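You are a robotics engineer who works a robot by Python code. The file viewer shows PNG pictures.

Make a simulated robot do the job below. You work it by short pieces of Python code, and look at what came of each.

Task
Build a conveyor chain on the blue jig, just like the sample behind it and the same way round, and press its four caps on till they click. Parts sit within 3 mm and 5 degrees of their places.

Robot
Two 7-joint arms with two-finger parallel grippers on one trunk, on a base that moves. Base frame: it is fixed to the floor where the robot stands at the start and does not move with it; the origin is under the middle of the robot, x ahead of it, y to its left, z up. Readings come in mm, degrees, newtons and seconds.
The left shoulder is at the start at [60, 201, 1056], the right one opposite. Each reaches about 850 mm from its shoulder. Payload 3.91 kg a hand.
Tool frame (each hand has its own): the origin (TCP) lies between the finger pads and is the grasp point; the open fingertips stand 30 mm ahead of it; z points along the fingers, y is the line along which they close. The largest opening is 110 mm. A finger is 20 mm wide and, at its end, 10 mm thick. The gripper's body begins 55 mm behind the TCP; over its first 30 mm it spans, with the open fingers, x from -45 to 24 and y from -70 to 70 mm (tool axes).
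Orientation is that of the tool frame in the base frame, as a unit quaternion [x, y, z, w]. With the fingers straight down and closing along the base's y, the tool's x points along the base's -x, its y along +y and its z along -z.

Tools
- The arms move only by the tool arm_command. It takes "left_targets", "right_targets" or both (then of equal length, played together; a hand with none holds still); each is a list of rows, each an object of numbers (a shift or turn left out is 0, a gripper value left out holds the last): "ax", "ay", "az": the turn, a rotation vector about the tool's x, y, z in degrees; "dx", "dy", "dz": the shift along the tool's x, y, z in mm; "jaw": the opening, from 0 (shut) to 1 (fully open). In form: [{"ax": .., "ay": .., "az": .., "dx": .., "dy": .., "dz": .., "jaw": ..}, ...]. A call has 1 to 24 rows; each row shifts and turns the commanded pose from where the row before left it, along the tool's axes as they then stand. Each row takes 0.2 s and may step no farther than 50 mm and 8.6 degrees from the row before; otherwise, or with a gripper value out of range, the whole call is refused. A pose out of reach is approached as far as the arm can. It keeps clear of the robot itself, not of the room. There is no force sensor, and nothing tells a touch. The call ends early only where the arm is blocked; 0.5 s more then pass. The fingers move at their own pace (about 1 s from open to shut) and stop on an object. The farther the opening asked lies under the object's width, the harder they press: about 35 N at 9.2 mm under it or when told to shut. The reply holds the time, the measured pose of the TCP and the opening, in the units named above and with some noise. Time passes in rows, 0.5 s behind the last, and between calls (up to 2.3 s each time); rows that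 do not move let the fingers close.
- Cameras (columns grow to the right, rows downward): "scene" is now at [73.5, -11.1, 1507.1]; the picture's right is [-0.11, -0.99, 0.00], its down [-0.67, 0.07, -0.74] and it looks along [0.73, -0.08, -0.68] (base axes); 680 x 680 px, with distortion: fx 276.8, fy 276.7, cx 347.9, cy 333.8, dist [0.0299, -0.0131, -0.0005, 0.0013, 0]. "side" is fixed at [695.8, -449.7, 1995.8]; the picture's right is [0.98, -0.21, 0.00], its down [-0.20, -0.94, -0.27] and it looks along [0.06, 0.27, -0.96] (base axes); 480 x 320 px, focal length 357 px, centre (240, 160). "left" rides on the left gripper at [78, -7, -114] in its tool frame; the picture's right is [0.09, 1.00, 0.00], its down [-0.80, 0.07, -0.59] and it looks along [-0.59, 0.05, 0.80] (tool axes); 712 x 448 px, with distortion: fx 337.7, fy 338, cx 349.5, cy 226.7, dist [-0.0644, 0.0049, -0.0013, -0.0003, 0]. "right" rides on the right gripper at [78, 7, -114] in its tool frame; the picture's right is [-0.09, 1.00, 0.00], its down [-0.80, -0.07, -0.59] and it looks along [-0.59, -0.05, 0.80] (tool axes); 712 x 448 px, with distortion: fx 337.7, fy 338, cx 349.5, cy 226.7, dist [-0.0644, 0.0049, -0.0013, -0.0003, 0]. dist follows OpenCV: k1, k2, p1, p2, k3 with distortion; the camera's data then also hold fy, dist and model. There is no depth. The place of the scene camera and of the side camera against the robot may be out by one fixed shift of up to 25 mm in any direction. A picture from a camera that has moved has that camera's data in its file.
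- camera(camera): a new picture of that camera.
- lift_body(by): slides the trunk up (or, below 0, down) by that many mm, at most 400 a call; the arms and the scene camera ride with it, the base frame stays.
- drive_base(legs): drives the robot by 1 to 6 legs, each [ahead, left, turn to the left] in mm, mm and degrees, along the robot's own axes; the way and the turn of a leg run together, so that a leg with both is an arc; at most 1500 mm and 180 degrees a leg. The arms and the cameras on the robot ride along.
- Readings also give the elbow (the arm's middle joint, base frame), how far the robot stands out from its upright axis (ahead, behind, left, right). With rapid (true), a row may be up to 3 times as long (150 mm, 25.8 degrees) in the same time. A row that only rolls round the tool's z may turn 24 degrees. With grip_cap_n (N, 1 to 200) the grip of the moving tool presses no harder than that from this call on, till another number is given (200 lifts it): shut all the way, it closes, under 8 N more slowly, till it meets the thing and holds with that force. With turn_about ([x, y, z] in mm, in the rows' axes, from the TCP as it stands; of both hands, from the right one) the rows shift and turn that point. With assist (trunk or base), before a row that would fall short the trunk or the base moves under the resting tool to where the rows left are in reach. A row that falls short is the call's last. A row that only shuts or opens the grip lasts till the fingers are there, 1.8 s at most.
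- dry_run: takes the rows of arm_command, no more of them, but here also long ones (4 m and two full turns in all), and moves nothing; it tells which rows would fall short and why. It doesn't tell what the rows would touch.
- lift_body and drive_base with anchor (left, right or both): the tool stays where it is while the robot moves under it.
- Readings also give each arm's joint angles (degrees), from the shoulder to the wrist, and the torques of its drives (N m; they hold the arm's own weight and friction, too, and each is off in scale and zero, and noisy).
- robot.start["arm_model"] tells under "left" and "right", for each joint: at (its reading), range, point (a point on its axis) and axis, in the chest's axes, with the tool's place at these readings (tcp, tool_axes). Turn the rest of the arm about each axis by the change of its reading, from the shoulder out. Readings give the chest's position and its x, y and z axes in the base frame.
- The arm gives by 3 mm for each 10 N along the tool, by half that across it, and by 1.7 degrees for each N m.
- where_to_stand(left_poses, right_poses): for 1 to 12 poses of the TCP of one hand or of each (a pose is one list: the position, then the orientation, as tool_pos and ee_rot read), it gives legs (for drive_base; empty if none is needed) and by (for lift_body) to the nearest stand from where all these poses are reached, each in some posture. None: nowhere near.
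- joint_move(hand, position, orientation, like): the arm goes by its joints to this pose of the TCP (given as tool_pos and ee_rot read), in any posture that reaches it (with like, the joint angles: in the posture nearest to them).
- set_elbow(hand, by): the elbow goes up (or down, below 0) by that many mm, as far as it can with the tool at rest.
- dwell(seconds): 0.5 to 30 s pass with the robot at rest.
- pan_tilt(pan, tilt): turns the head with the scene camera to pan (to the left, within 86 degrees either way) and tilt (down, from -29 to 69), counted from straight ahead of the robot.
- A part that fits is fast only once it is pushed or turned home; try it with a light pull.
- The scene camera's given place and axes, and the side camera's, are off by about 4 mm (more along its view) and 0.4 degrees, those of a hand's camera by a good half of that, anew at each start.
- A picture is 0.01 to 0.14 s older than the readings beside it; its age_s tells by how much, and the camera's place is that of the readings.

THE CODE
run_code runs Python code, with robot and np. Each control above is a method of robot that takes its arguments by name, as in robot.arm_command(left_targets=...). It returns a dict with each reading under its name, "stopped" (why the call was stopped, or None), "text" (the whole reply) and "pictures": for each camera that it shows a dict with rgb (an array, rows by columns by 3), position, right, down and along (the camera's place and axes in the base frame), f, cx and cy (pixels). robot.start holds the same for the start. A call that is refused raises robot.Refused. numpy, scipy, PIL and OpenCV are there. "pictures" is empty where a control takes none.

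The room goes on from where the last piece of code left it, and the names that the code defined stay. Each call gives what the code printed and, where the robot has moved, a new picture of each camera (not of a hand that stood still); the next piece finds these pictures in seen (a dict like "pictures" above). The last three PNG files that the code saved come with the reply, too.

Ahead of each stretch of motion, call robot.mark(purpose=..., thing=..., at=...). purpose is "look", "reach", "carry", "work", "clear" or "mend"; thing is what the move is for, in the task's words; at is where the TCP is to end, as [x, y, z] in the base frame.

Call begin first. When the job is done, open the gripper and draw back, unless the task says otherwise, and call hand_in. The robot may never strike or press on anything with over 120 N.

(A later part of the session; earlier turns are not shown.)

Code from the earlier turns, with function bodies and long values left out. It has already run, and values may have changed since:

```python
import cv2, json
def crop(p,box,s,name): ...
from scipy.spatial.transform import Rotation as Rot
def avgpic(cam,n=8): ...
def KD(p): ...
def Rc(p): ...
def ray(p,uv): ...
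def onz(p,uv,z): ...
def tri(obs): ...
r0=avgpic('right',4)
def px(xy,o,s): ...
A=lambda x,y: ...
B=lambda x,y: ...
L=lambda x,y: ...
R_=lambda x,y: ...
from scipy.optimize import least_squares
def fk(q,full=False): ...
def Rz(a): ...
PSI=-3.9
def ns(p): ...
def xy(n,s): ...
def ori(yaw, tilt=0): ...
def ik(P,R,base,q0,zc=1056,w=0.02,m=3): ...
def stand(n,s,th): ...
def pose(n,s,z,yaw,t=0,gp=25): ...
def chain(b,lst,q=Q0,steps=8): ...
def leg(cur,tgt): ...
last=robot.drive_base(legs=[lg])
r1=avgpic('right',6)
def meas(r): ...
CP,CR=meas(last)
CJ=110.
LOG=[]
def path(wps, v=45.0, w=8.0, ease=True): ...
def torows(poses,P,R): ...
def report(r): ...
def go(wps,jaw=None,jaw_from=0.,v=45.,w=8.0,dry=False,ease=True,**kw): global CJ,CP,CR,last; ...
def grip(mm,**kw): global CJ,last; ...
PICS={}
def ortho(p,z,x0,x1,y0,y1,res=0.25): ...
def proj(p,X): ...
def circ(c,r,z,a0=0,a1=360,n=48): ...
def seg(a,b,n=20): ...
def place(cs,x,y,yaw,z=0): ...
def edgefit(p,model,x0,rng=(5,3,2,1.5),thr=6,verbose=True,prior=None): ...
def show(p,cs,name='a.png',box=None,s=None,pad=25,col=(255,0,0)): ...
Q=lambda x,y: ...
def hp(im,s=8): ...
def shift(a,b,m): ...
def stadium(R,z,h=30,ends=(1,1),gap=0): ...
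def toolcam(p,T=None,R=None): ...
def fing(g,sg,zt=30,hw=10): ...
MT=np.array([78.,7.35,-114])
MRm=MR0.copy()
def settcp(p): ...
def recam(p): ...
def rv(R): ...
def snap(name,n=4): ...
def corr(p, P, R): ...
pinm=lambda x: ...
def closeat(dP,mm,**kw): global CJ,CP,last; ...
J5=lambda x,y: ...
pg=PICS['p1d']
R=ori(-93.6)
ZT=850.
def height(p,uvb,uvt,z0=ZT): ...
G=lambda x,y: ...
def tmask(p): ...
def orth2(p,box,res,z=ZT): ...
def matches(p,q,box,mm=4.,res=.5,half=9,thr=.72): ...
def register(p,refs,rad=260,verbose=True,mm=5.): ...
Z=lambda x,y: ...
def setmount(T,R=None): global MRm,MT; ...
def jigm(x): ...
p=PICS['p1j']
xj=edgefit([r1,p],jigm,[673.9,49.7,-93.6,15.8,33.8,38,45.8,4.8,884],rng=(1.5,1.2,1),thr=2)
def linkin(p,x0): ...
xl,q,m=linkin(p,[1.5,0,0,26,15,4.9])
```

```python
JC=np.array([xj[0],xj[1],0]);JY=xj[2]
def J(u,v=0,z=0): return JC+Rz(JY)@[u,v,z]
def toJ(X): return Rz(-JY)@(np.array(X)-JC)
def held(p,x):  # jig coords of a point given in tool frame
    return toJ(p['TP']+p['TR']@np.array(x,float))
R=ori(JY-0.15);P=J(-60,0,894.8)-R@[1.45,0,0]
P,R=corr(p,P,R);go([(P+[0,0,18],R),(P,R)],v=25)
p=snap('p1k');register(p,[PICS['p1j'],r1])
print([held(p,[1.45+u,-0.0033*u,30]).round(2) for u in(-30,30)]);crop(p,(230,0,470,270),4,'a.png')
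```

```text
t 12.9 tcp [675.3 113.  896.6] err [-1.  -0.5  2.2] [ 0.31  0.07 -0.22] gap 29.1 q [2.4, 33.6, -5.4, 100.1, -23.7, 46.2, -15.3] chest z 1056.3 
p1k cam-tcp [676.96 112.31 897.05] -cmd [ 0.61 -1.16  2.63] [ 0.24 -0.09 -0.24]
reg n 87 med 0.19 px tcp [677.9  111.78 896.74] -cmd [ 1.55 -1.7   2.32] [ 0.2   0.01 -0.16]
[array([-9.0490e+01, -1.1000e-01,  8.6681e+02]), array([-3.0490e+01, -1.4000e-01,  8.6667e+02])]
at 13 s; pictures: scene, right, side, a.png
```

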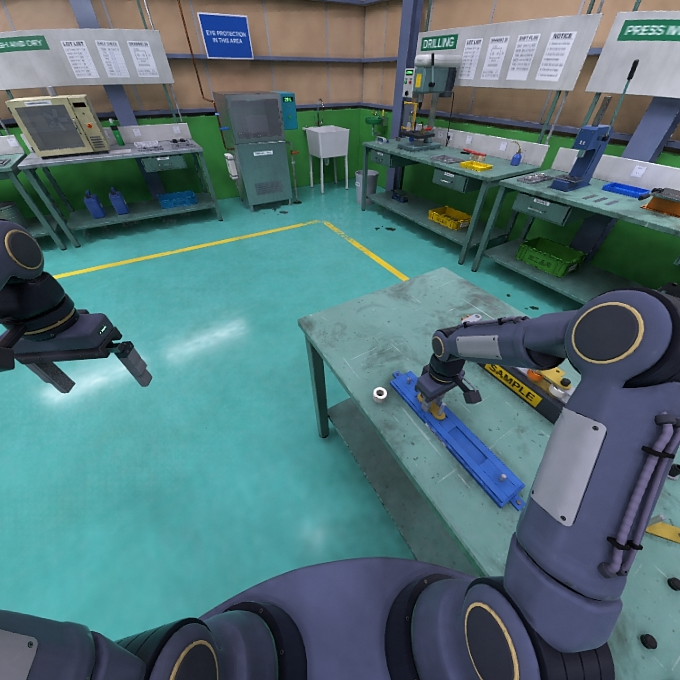

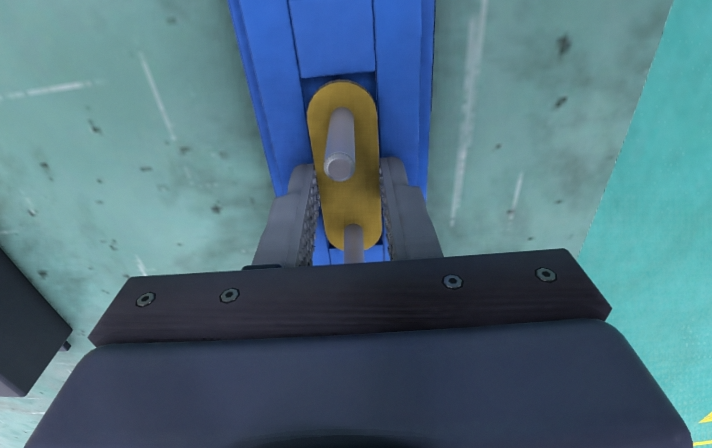

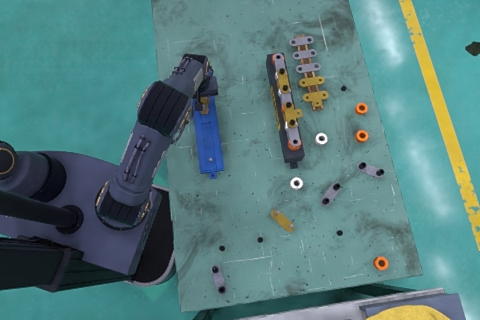

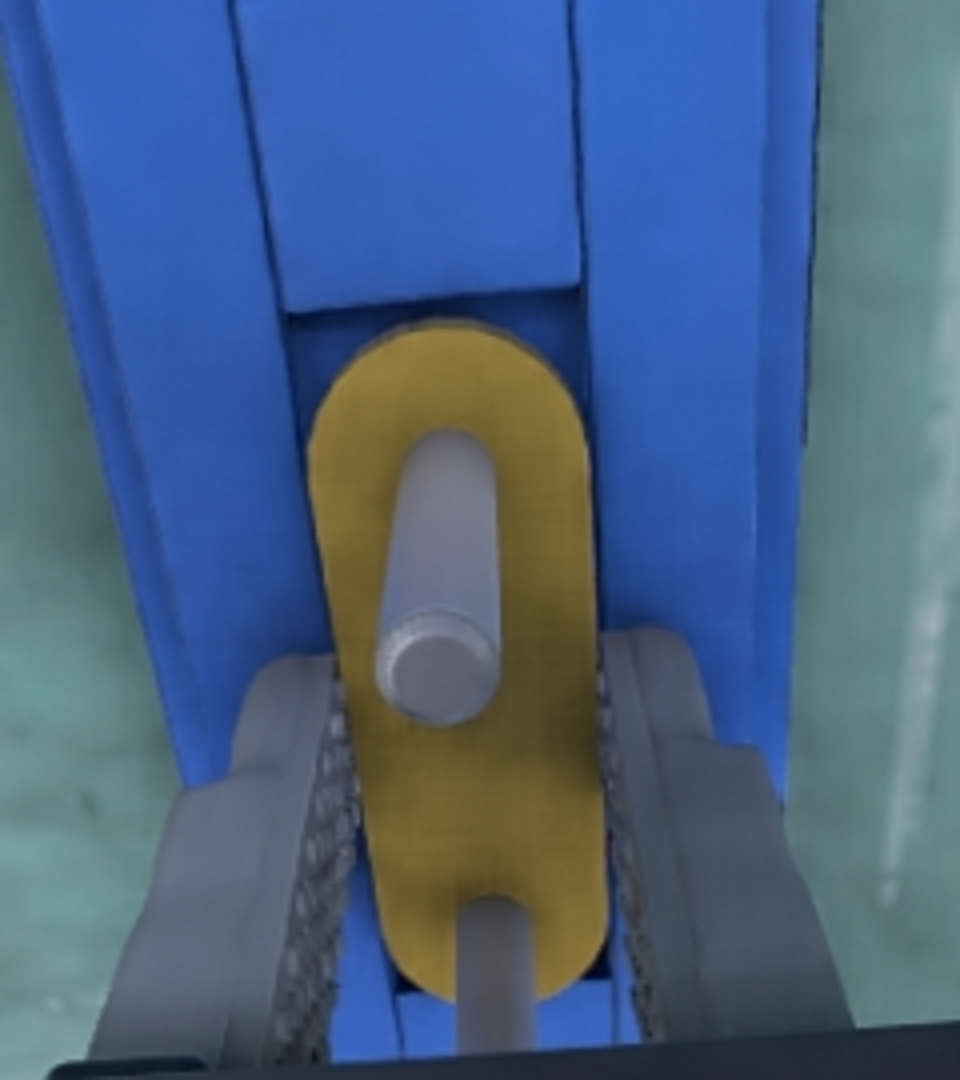

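```python
np.set_printoptions(suppress=True,linewidth=170)
p2=snap('p1k2');register(p2,[PICS['p1j'],r1])
for l in LOG: print(l[2]['time'],l[2]['right_joint torques'])
def jigb(x): return place([seg([-60,s*w,zz],[8,s*w,zz],50) for s in(-1,1) for w,zz in((33.58,x[3]),(39.65,x[3]-4))]+[seg([-13.72,-13,x[3]],[-13.72,13,x[3]],20),seg([-106.28,7,x[3]],[-106.28,14,x[3]],8),seg([-106.28,-7,x[3]],[-106.28,-14,x[3]],8)],*x[:3])
x=edgefit(p2,jigb,[*xj[:3],864],rng=(2,1.5,1),thr=2);show(p2,jigb(x))
```

```text
p1k2 cam-tcp [676.96 112.31 897.05] -cmd [ 0.61 -1.16  2.63] [ 0.24 -0.09 -0.24]
reg n 87 med 0.17 px tcp [677.9  111.78 896.74] -cmd [ 1.55 -1.7   2.32] [ 0.2   0.01 -0.16]
6.5 [-1.43, -14.67, 0.75, -5.85, 0.01, 0.13, 0.01]
7.7 [-1.91, -15.95, 0.57, -3.08, 0.02, 0.23, 0.04]
8.5 [-1.2, -15.06, 0.33, -3.84, -0.1, -0.57, -0.01]
11.9 [-3.46, -16.14, 1.65, -6.13, 0.01, 0.18, 0.03]
12.9 [-2.89, -14.83, 1.28, -3.78, 0.06, 0.15, -0.02]
fit [674.09  49.9  -93.52 864.65] n 217/236 med|e| 0.22 px
at 13 s; pictures: a.png
```

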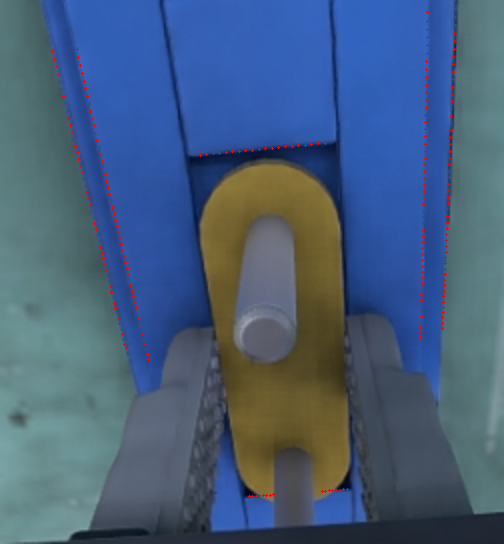

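```python
go([(CP+Rz(JY)@[0.4,0.1,-2.0],CR)])
p=snap('p1l');register(p,[PICS['p1j'],r1]);print(last['right_joint torques'])
print([held(p,[1.45+u,-0.0033*u,30]).round(2) for u in(-30,30)])
```

```text
t 13.2 tcp [675.3 113.1 896.6] err [-1.1  0.   4.2] [ 0.15  0.07 -0.22] gap 29.1 q [2.4, 33.7, -5.4, 100.0, -23.7, 46.3, -15.3] chest z 1056.2 
p1l cam-tcp [676.94 112.34 897.03] -cmd [ 0.52 -0.73  4.61] [ 0.15 -0.08 -0.24]
reg n 85 med 0.16 px tcp [677.87 111.81 896.69] -cmd [ 1.45 -1.25  4.27] [ 0.15 -0.   -0.16]
[-3.11, -12.15, 1.39, -3.41, 0.08, -0.33, 0.03]
[array([-90.5 ,  -0.13, 866.73]), array([-30.5 ,  -0.16, 866.64])]
at 13 s; pictures: scene, side
```

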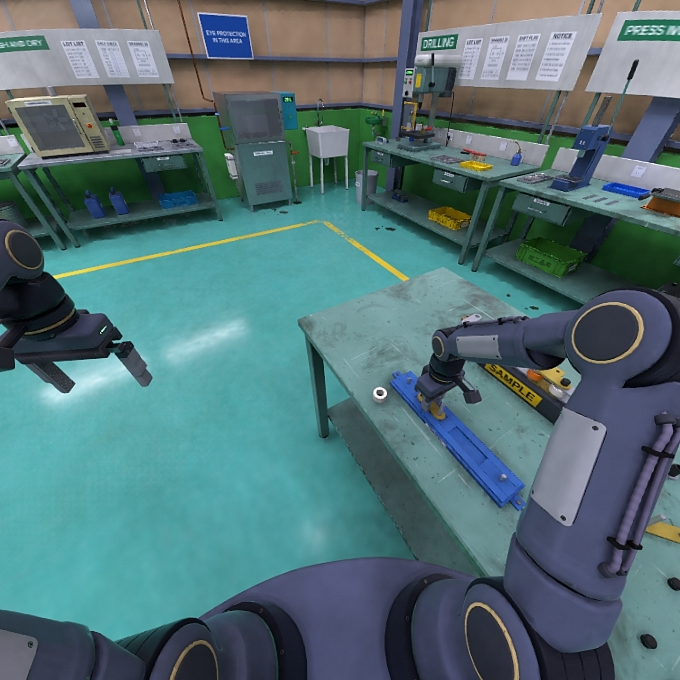

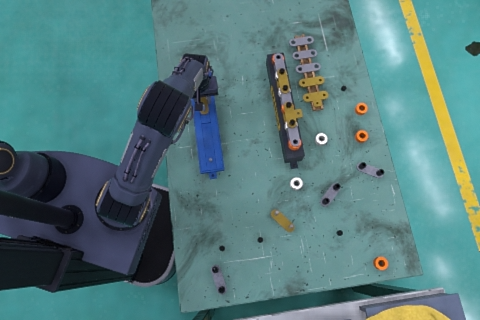

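```python
robot.mark(purpose='clear',thing='first yellow pin link',at=[677,112,897])
closeat(Rz(JY)@[-0.2,0,3.9],44)
p=snap('p1m');register(p,[PICS['p1j'],r1])
x=edgefit(p,pinm,[*J(-60)[:2],JY,866,15,912,4.9],rng=(6,3,2,1.5));show(p,pinm(x),pad=40);print(toJ([x[0],x[1],0]).round(2))
def jigm(x):
    w1,w2,w3,e=x[3:7];z=x[9];zb=x[10]
    a=[seg([-140,s*w,zz],[170,s*w,zz],60) for s in(-1,1) for w,zz in((w2,z),(w3,zb))]+[seg([u0,s*w1,z],[u0+86,s*w1,z],20) for s in(-1,1) for u0 in(-103,17)]
    a+=[seg([c+s*e,-13,z],[c+s*e,13,z],14) for c in(-60,60) for s in(-1,1)]+[circ((u,0),x[7],x[8],n=24) for u in(-150,150)]
    b=[seg([-55,s*w,zz],[10,s*w,zz],50) for s in(-1,1) for w,zz in((w2,z),(w3,zb))]+[seg([-20,s*w1,z],[-15.5,s*w1,z],10) for s in(-1,1)]+[seg([-60+e,-13,z],[-60+e,13,z],20)]
    return [place(a,*x[:3]),place(b,*x[:3]),place(b,*x[:3])]
xj2=edgefit([r1,PICS['p1j'],PICS['p1k']],jigm,np.r_[xj,865,861],rng=(1.5,1.2,1),thr=2)
```

```text
t 13.9 tcp [675.  113.3 896.7] err [-1.4  0.   0.4] [-0.1 -0.  -0.3] gap 44.2 q [2.3, 33.6, -5.4, 100.1, -23.7, 46.5, -15.2] chest z 1056.0 
p1m cam-tcp [675.36 111.74 897.74] -cmd [-1.07 -1.52  1.43] [ 0.09 -0.07 -0.13]
reg n 79 med 0.17 px tcp [677.56 112.01 896.85] -cmd [ 1.13 -1.26  0.53] [ 0.03  0.04 -0.13]
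fit [677.67 109.87 -93.66 865.35  15.03 913.55   3.85] n 142/204 med|e| 0.11 px
[-59.95  -0.22   0.  ]
fit [674.1   49.5  -93.48  16.06  33.37  39.3   46.13   4.98 885.05 865.93 861.67] n 869/904 med|e| 0.19 px
at 14 s; pictures: scene, right, side, a.png
```

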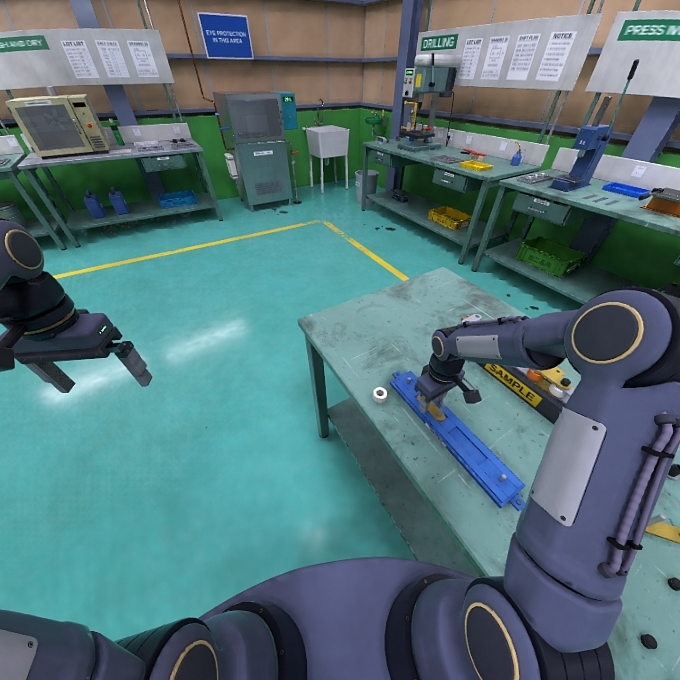

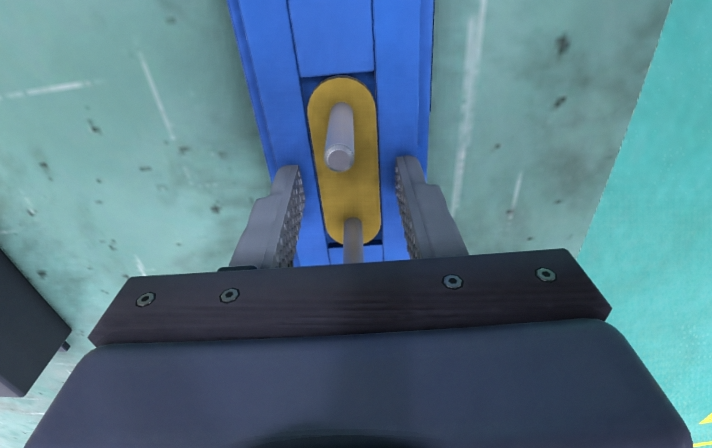

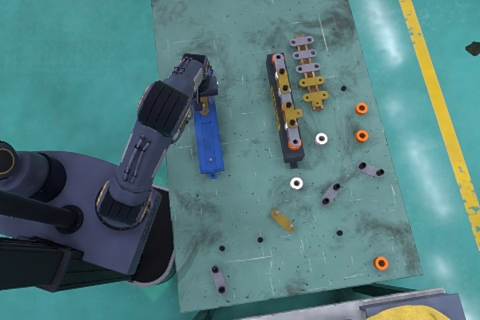

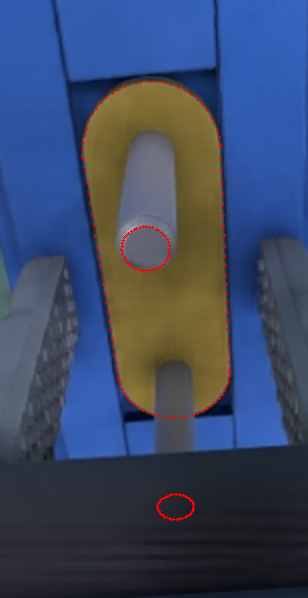

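```python
JC=np.array([xj2[0],xj2[1],0]);JY=xj2[2];ZJ=866.
robot.mark(purpose='reach',thing='second yellow pin link',at=[851,-335,880])
go([(CP+[0,0,58],CR),([760,-110,975],ori(-75)),([851,-335,948],ori(-55))],jaw=46)
p=snap('p2h');register(p,[PICS['p1h'],PICS['p1d'],r1])
def linkm(x,t=4):  # plate on the table/jig: x,y,yaw,ztop ; camera at the +x end
    return place(stadium(15,x[3],ends=(0,1))+[circ((30,0),15,x[3],-88,88,30)],*x[:3])
xP2=edgefit(p,pinm,[851,-335,-55,853,15,899.5,4.7],rng=(12,8,5,3,2,1.5));show(p,pinm(xP2),pad=40)
```

```text
t 17.9 tcp [ 849.9 -335.1  948.3] err [-1.1 -0.1  0.3] [-0.05  0.15  0.23] gap 46.0 q [57.2, 15.7, -22.1, 91.4, 2.0, 54.5, -142.3] chest z 1056.1 
p2h cam-tcp [ 849.79 -336.32  947.8 ] -cmd [-1.21 -1.32 -0.2 ] [-0.02  0.18  0.13]
reg n 84 med 0.17 px tcp [ 850.32 -334.23  948.76] -cmd [-0.68  0.77  0.76] [-0.27  0.21  0.21]
fit [ 850.05 -334.8   -55.88  853.58   15.    901.01    4.6 ] n 194/204 med|e| 0.14 px
at 18 s; pictures: scene, right, side, a.png
```

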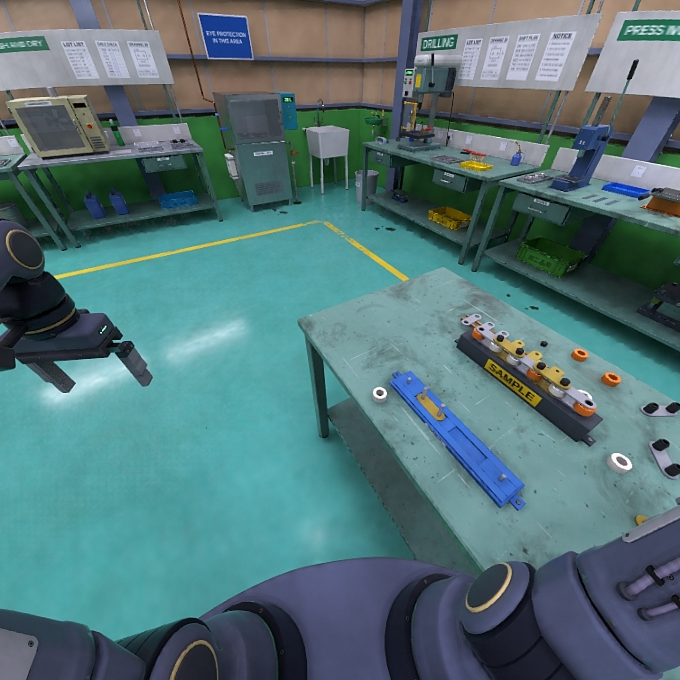

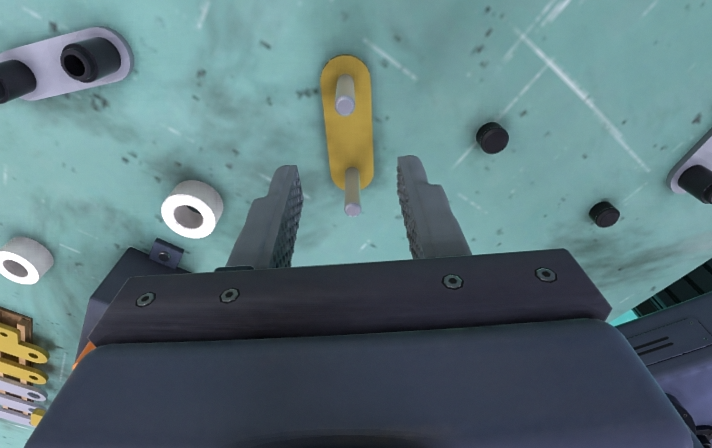

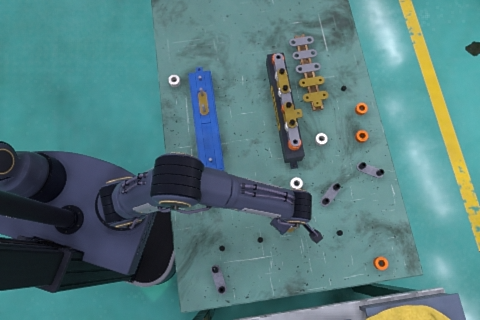

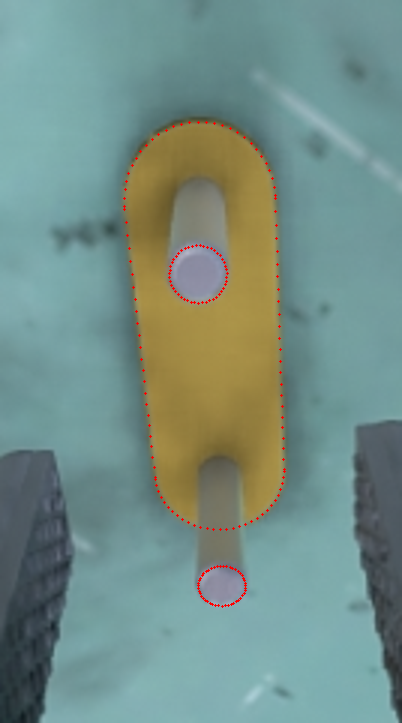

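```python
def down_close(P,R,mm,v=30,up=30,**kw):
    global CP,CR,CJ,last
    poses,u=path([(P+[0,0,up],R),(P,R)],v);rows=torows(poses,CP,CR)+[{'dz':0.},{'jaw':mm/110.}]
    last=robot.arm_command(right_targets=rows,**kw);CP,CR=poses[-1];CJ=mm
    LOG.append((CP,CR,{k:x for k,x in last.items() if k!='pictures'}));report(last)
P,R=corr(p,[xP2[0],xP2[1],880.4],ori(xP2[2]))
down_close(P,R,18)
assert 26<last['right_finger_gap']<32
p=snap('p2g');register(p,[PICS['p2h']])
robot.mark(purpose='carry',thing='second yellow pin link',at=[670,-10,897])
R=ori(JY)
go([(CP+[-3,6,40],CR),([760,-170,955],ori(-75)),(J(60,0,940)-[1,-1,0],R)])
p=snap('p2j');register(p,[PICS['p1j'],PICS['p1k'],r1])
xl,q,m=linkin(p,[0.5,0,0,26,15,4.9]);show(q,m(xl),'a.png',pad=40)
```

```text
t 19.8 tcp [ 849.7 -335.2  879.2] err [-1.   0.4 -0.4] [ 0.04  0.31 -0.27] gap 29.5 q [60.4, 23.4, -20.7, 93.7, 6.1, 44.8, -144.0] chest z 1056.1 
p2g cam-tcp [ 850.38 -335.97  880.53] -cmd [-0.36 -0.4   0.89] [-0.03  0.27 -0.33]
reg n 72 med 0.16 px tcp [ 850.18 -335.48  881.06] -cmd [-0.56  0.09  1.43] [-0.2   0.35 -0.28]
t 23.0 tcp [669.   -9.7 941. ] err [-0.5 -0.3  1. ] [-0.   -0.16  0.15] gap 29.4 q [9.2, 12.6, -6.4, 118.5, -25.4, 46.1, -23.4] chest z 1055.5 
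p2j cam-tcp [669.28 -10.51 941.42] -cmd [-0.18 -1.12  1.42] [ 0.06 -0.18  0.14]
reg n 85 med 0.12 px tcp [670.24 -10.11 940.32] -cmd [ 0.77 -0.72  0.32] [ 0.01 -0.14  0.15]
fit [-0.35  0.05  0.39 26.5  14.89  5.27] n 119/160 med|e| 0.17 px
at 23 s; pictures: scene, right, side, a.png
```

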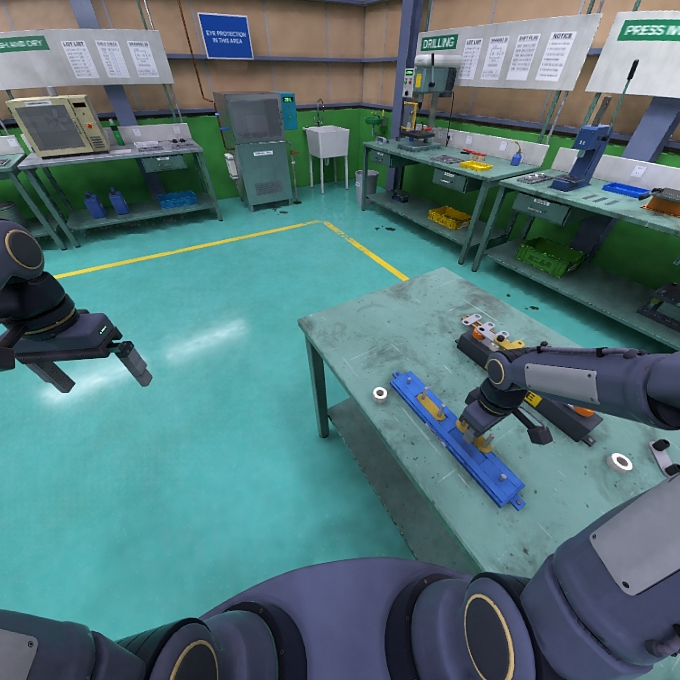

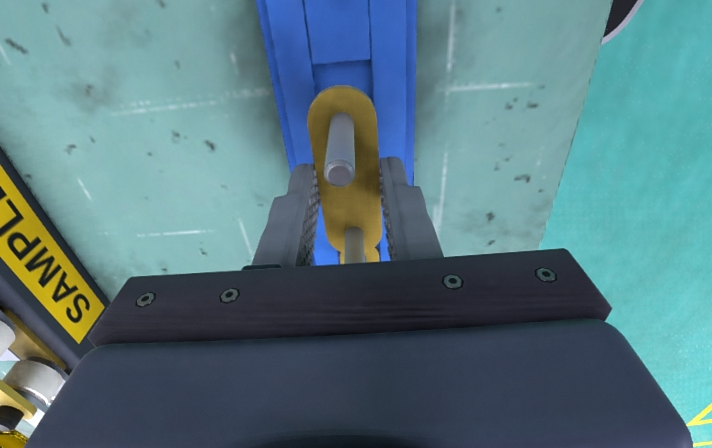

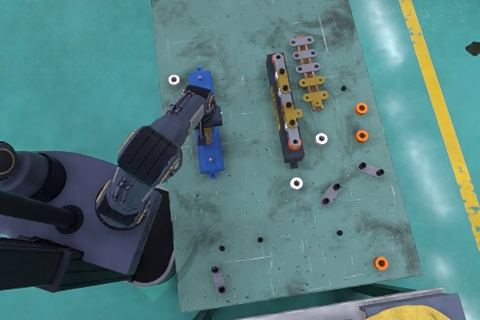

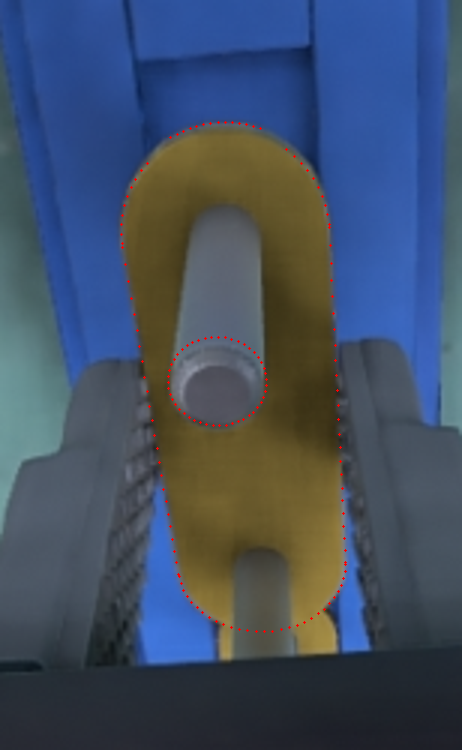

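```python
R=ori(JY-0.3);P=J(60,0,897.2)-R@[-0.55,0.05,0]
P,R=corr(p,P,R);go([(P+[0,0,18],R),(P,R)],v=25)
p=snap('p2k');register(p,[PICS['p2j'],PICS['p1k']])
h=np.array([held(p,[-.55+u,0.05-0.005*u,30.5]) for u in(-30,30)]);print(h.round(2))
if abs(h[:,1]).max()<.7 and abs(h[:,0].mean()-60)<.7:
    robot.mark(purpose='clear',thing='second yellow pin link',at=CP.round().tolist());grip(44)
    p=snap('p2m');register(p,[PICS['p2j'],PICS['p1k']])
    x=edgefit(p,pinm,[*J(60)[:2],JY,865.5,15,912,4.9],rng=(4,3,2,1.5));show(p,pinm(x),pad=40);print(toJ([x[0],x[1],0]).round(2))
```

```text
t 24.0 tcp [668.  -11.8 896.6] err [-1.7 -1.6 -0.3] [ 0.09 -0.38  0.12] gap 29.4 q [10.6, 18.8, -8.2, 120.5, -27.7, 37.5, -21.2] chest z 1055.5 
p2k cam-tcp [669.27 -10.73 898.06] -cmd [-0.44 -0.5   1.18] [ 0.18 -0.32  0.01]
reg n 46 med 0.12 px tcp [670.25 -11.26 897.05] -cmd [ 0.54 -1.03  0.17] [ 0.04 -0.28  0.02]
[[ 30.3   -0.06 866.57]
 [ 90.3   -0.21 866.53]]
t 24.7 tcp [667.8 -12.1 896.7] err [-1.9 -1.9 -0.2] [0.18 0.02 0.12] gap 44.5 q [10.9, 18.7, -8.0, 120.4, -27.3, 37.6, -21.8] chest z 1055.5 
p2m cam-tcp [668.8  -12.9  897.42] -cmd [-0.9  -2.67  0.54] [ 0.2  -0.01 -0.02]
reg n 40 med 0.12 px tcp [670.15 -11.46 897.25] -cmd [ 0.44 -1.23  0.37] [0.1  0.02 0.06]
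fit [670.36  -9.49 -93.46 865.42  14.99 912.15   4.7 ] n 144/204 med|e| 0.12 px
[59.1  -0.16  0.  ]
at 25 s; pictures: scene, right, side, a.png
```

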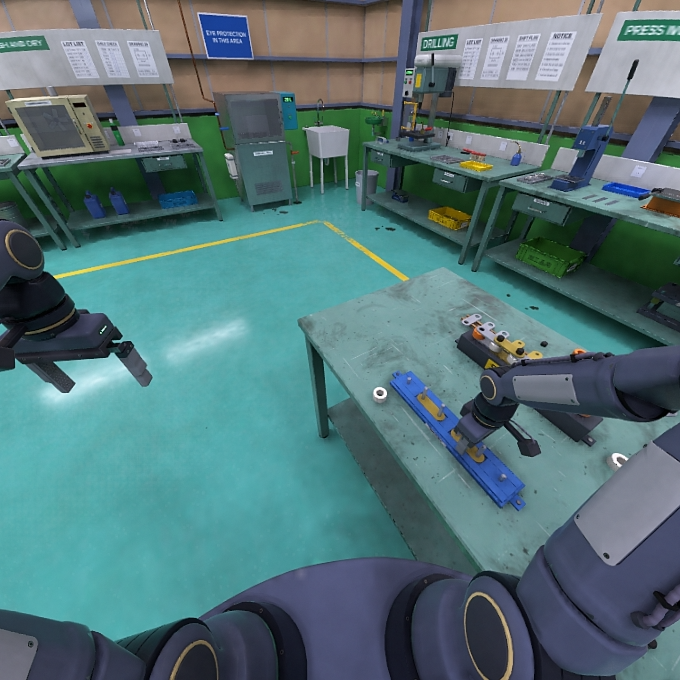

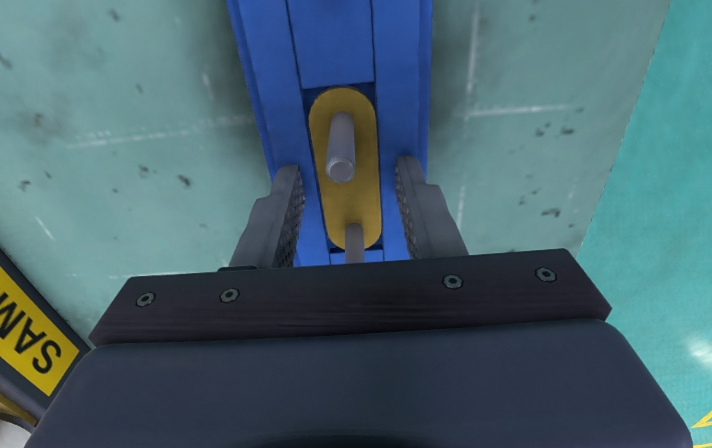

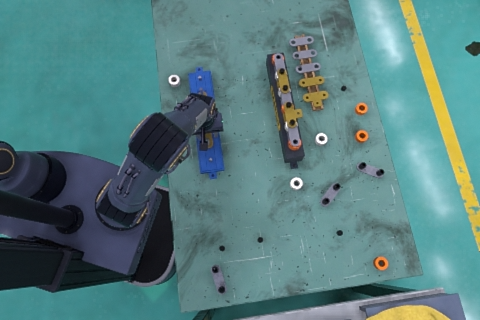

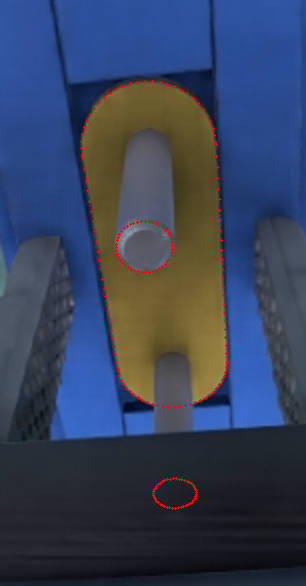

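```python
PIN={}
PIN[2],PIN[3]=[np.r_[(np.array([677.67,109.87,0])+Rz(-93.66)@[u,0,0])[:2],0] for u in(-29.8,30.2)]
PIN[4],PIN[5]=[np.r_[(np.array([670.36,-9.49,0])+Rz(-93.46)@[u,0,0])[:2],0] for u in(-29.8,30.2)]
PIN[1],PIN[6]=J(-150),J(150)
print({k:toJ(v).round(2) for k,v in PIN.items()})
crop(PICS['p2h'],(0,15,145,115),8,'a.png');crop(PICS['p2g'],(0,0,250,300),4,'b.png');crop(PICS['p2g'],(480,100,712,300),5,'c.png')
```

```text
{2: array([-90.28,  -0.01,   0.  ]), 3: array([-30.28,  -0.2 ,   0.  ]), 4: array([29.3 , -0.17,  0.  ]), 5: array([89.3 , -0.15,  0.  ]), 1: array([-150.,    0.,    0.]), 6: array([150.,  -0.,   0.])}
at 25 s; pictures: a.png, b.png, c.png
```

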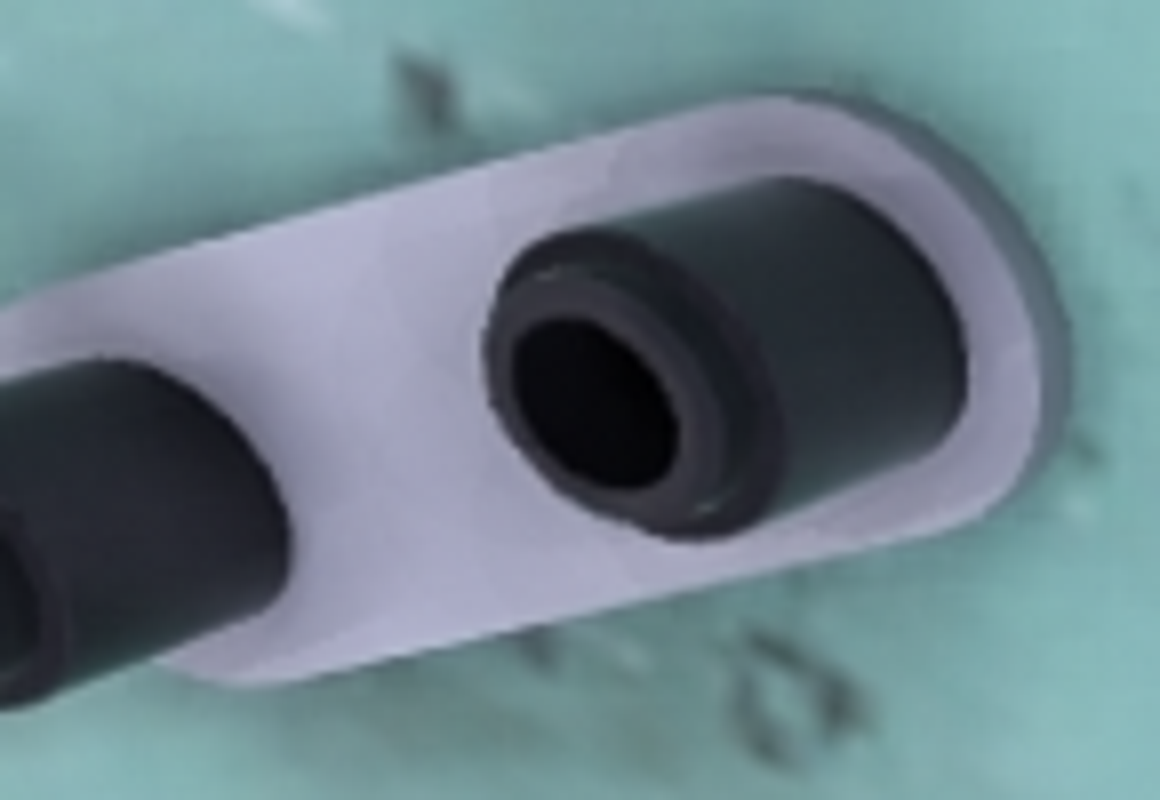

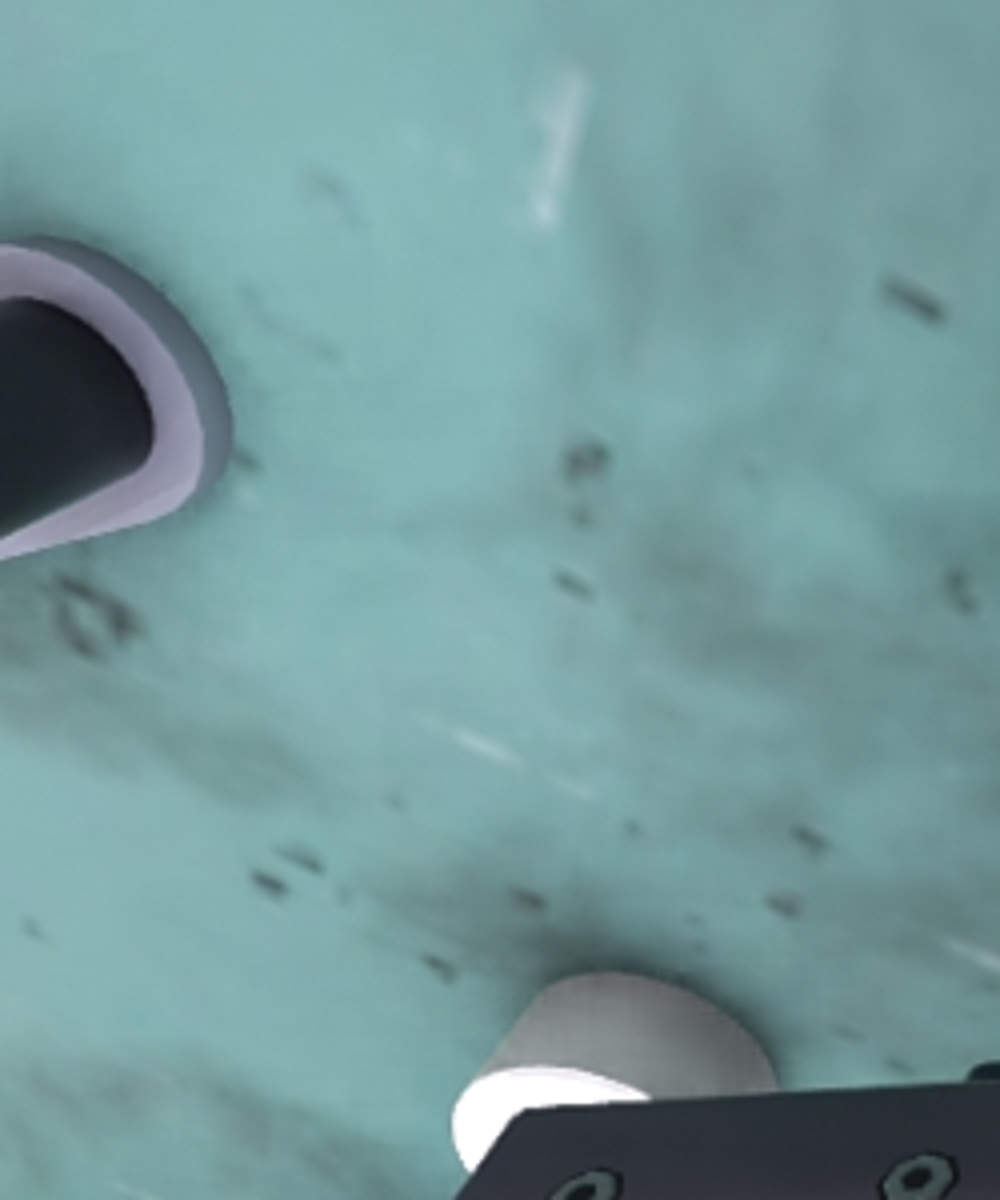

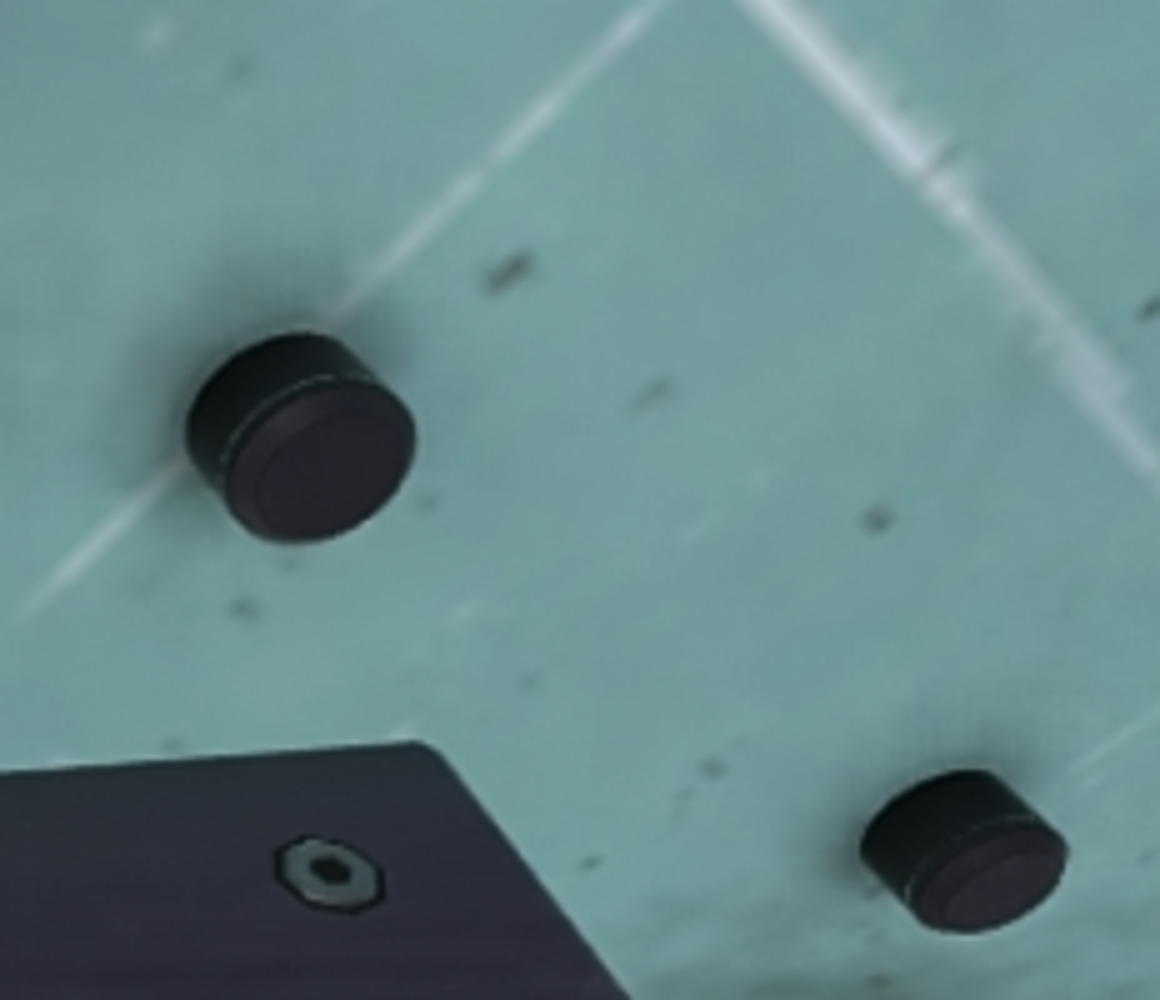

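```python
def cyl(cam,c,r,z0,z1,parts='bst',n=24,marg=6):
    d=np.array(cam[:2])-c[:2];D=np.hypot(*d);a=np.degrees(np.arctan2(d[1],d[0]));h=np.degrees(np.arccos(min(.999,r/D)));o=[]
    if 'b' in parts:o.append(circ(c,r,z0,a-h+marg,a+h-marg,n))
    if 's' in parts:
        for s in(-1,1):
            q=np.array(c[:2])+r*np.array([np.cos(np.radians(a+s*h)),np.sin(np.radians(a+s*h))]);o.append(seg([*q,z0],[*q,z1],n//2))
    if 't' in parts:o.append(circ(c,r,z1,a+h+marg,a+360-h-marg,n))
    if 'T' in parts:o.append(circ(c,r,z1,0,352,2*n))
    return o
p=PICS['p2h'];print(onz(p,px((597,403),(0,15),8),882),onz(p,px((597,403),(0,15),8),880))
def bm(x):
    c=np.array(x[:2]);d=Rz(x[2])[:2,0];cam=p['position']
    return place([seg([0,15*s,854],[50,15*s,854]) for s in(-1,1)]+[circ((0,0),15,854,92,268,30)],x[0],x[1],x[2])+cyl(cam,c,x[3],854,x[4],'bs')+cyl(cam,c+60*d,x[3],854,x[4],'b')+[circ(c,x[5],x[6])]+cyl(cam,c,x[7],x[4],x[6],'t',marg=30)
x=edgefit(p,bm,[995,-304,36,10,877,6,881,8.5],rng=(5,3,2,1.5,1),thr=2);show(p,bm(x),'a.png',pad=10)
p=PICS['p1d']
rm=lambda x:cyl(p['position'],x[:2],x[2],850,x[3],'bsT')+[circ(x[:2],x[4],x[3])]
x=edgefit(p,rm,[921,-229,19,871,11],rng=(5,3,2,1.5,1),thr=2);show(p,rm(x),'b.png',pad=10)
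p=PICS['p2g'];print(onz(p,px((325,470),(480,100),5),862))
cm=lambda x:cyl(p['position'],x[:2],x[2],850,x[3],'bst')
x=edgefit(p,cm,[*onz(p,px((325,470),(480,100),5),862)[0,:2],9,861],rng=(5,3,2,1.5,1),thr=2);show(p,cm(x),'c.png',pad=10)
```

```text
[[ 997.34334562 -305.00378827  882.        ]] [[ 998.51268504 -303.93792953  880.        ]]
fit [ 997.98 -304.44   38.83    9.74  559.02    7.87  880.34    7.86] n 188/214 med|e| 0.11 px
fit [ 921.6  -229.26   19.08  869.5    10.32] n 142/144 med|e| 0.09 px
[[ 767.6962593  -379.06190306  862.        ]]
fit [ 766.92 -378.86    8.95  860.42] n 72/72 med|e| 0.07 px
at 25 s; pictures: a.png, b.png, c.png
```

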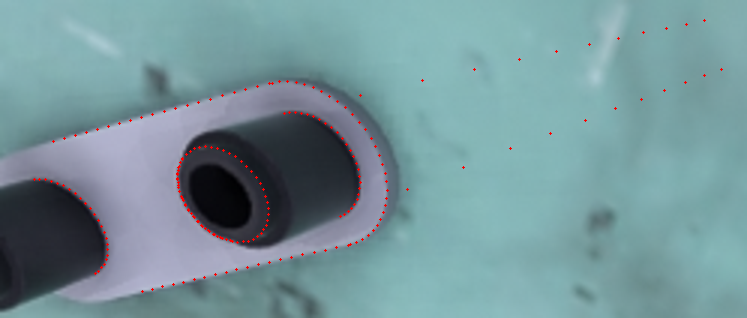

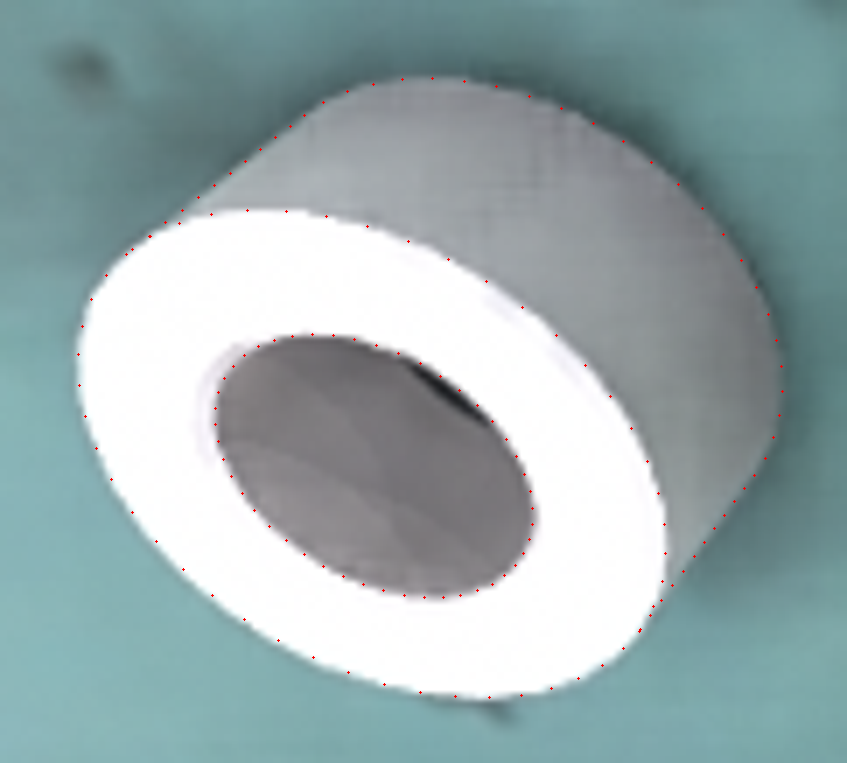

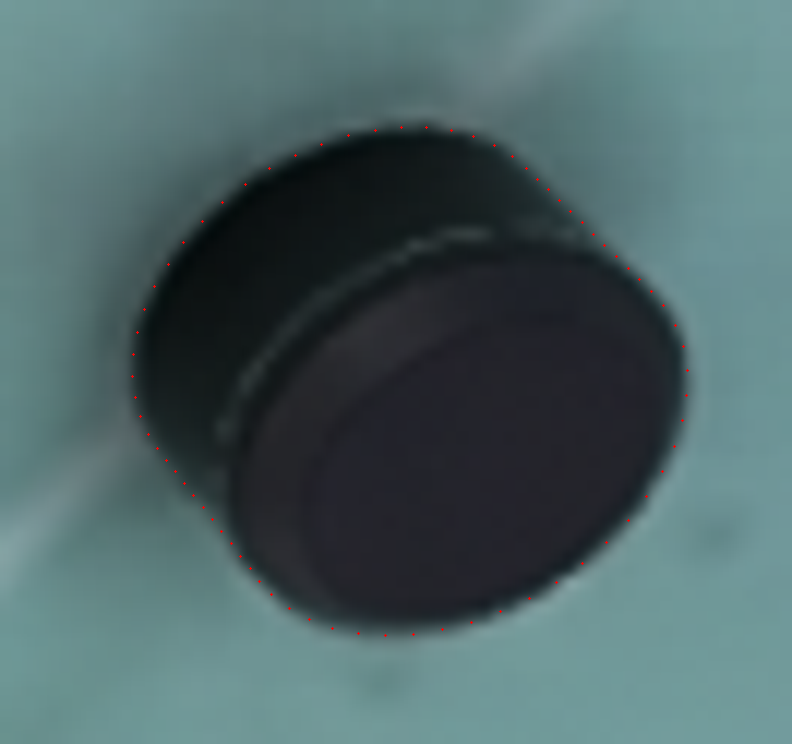

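```python
a=onz(r0,[R_(181,236),R_(84,255)],880);print(a, onz(r0,R_(293,241),861))
p=PICS['p2h'];C4=onz(p,(608,217),861)[0];print('C4',C4)
dl=C4-onz(r0,R_(293,241),861)[0];a=a+dl;B1=a.mean(0);yB1=np.degrees(np.arctan2(*(a[1]-a[0])[1::-1]));print(B1,yB1)
go([(CP+[0,0,58],CR),([645,-250,975],ori(-90)),([*B1[:2],945],ori(yB1)),([*B1[:2],880],ori(yB1))],dry=True)
BASE=np.array([216.3,-174.3,61.4])
print(ik([*B1[:2],880],ori(yB1),BASE,np.array([80,11,-25,120,20,33,-160.])))
```

```text
[[ 610.08039754 -439.01727288  880.        ]
 [ 619.28897622 -497.84160959  880.        ]] [[ 635.06151113 -380.35891935  861.        ]]
C4 [ 645.90054251 -380.45455242  861.        ]
[ 625.52371827 -468.5250743   880.        ] -81.10291547101133
15 rows every row is in reach
(array([  98.04552167,   10.6249272 ,  -17.77157759,  120.45348554,   21.57631773,   32.8425291 , -169.        ]), np.float64(0.019130254965819556), array([ 567.95900544, -309.37049793, 1347.16425569]))
at 25 s; pictures: scene, side
```

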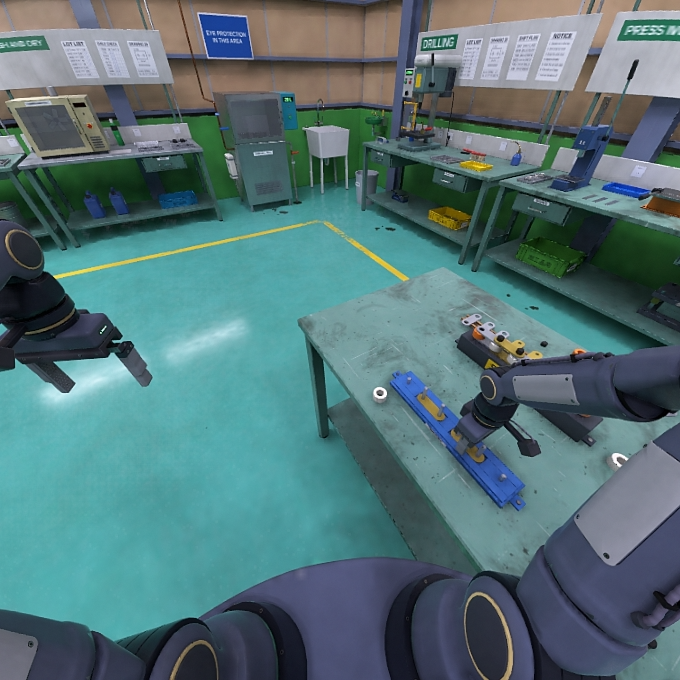

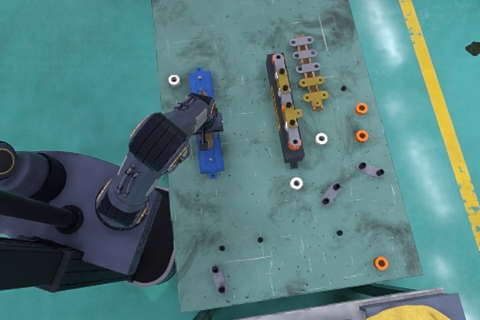

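```python
robot.mark(purpose='reach',thing='first grey bush link',at=[623,-467,880])
go([(CP+[0,0,58],CR),([690,-260,970],ori(-90)),([623,-467,935],ori(-81))],jaw=46)
p=snap('b1h');register(p,[PICS['p2h'],PICS['p2g']]);crop(p,(250,20,440,260),4,'a.png')
```

```text
t 28.1 tcp [ 621.9 -468.4  934.4] err [-1.1 -1.4 -0.6] [0.31 0.19 0.01] gap 46.4 q [15.2, -17.9, -89.5, 118.6, -17.4, 43.4, -134.4] chest z 1056.2 
b1h cam-tcp [ 621.72 -468.84  935.23] -cmd [-1.28 -1.84  0.23] [ 0.16  0.13 -0.13]
reg n 50 med 0.08 px tcp [ 621.78 -468.55  935.67] -cmd [-1.22 -1.55  0.67] [ 0.2   0.16 -0.03]
at 28 s; pictures: scene, right, side, a.png
```

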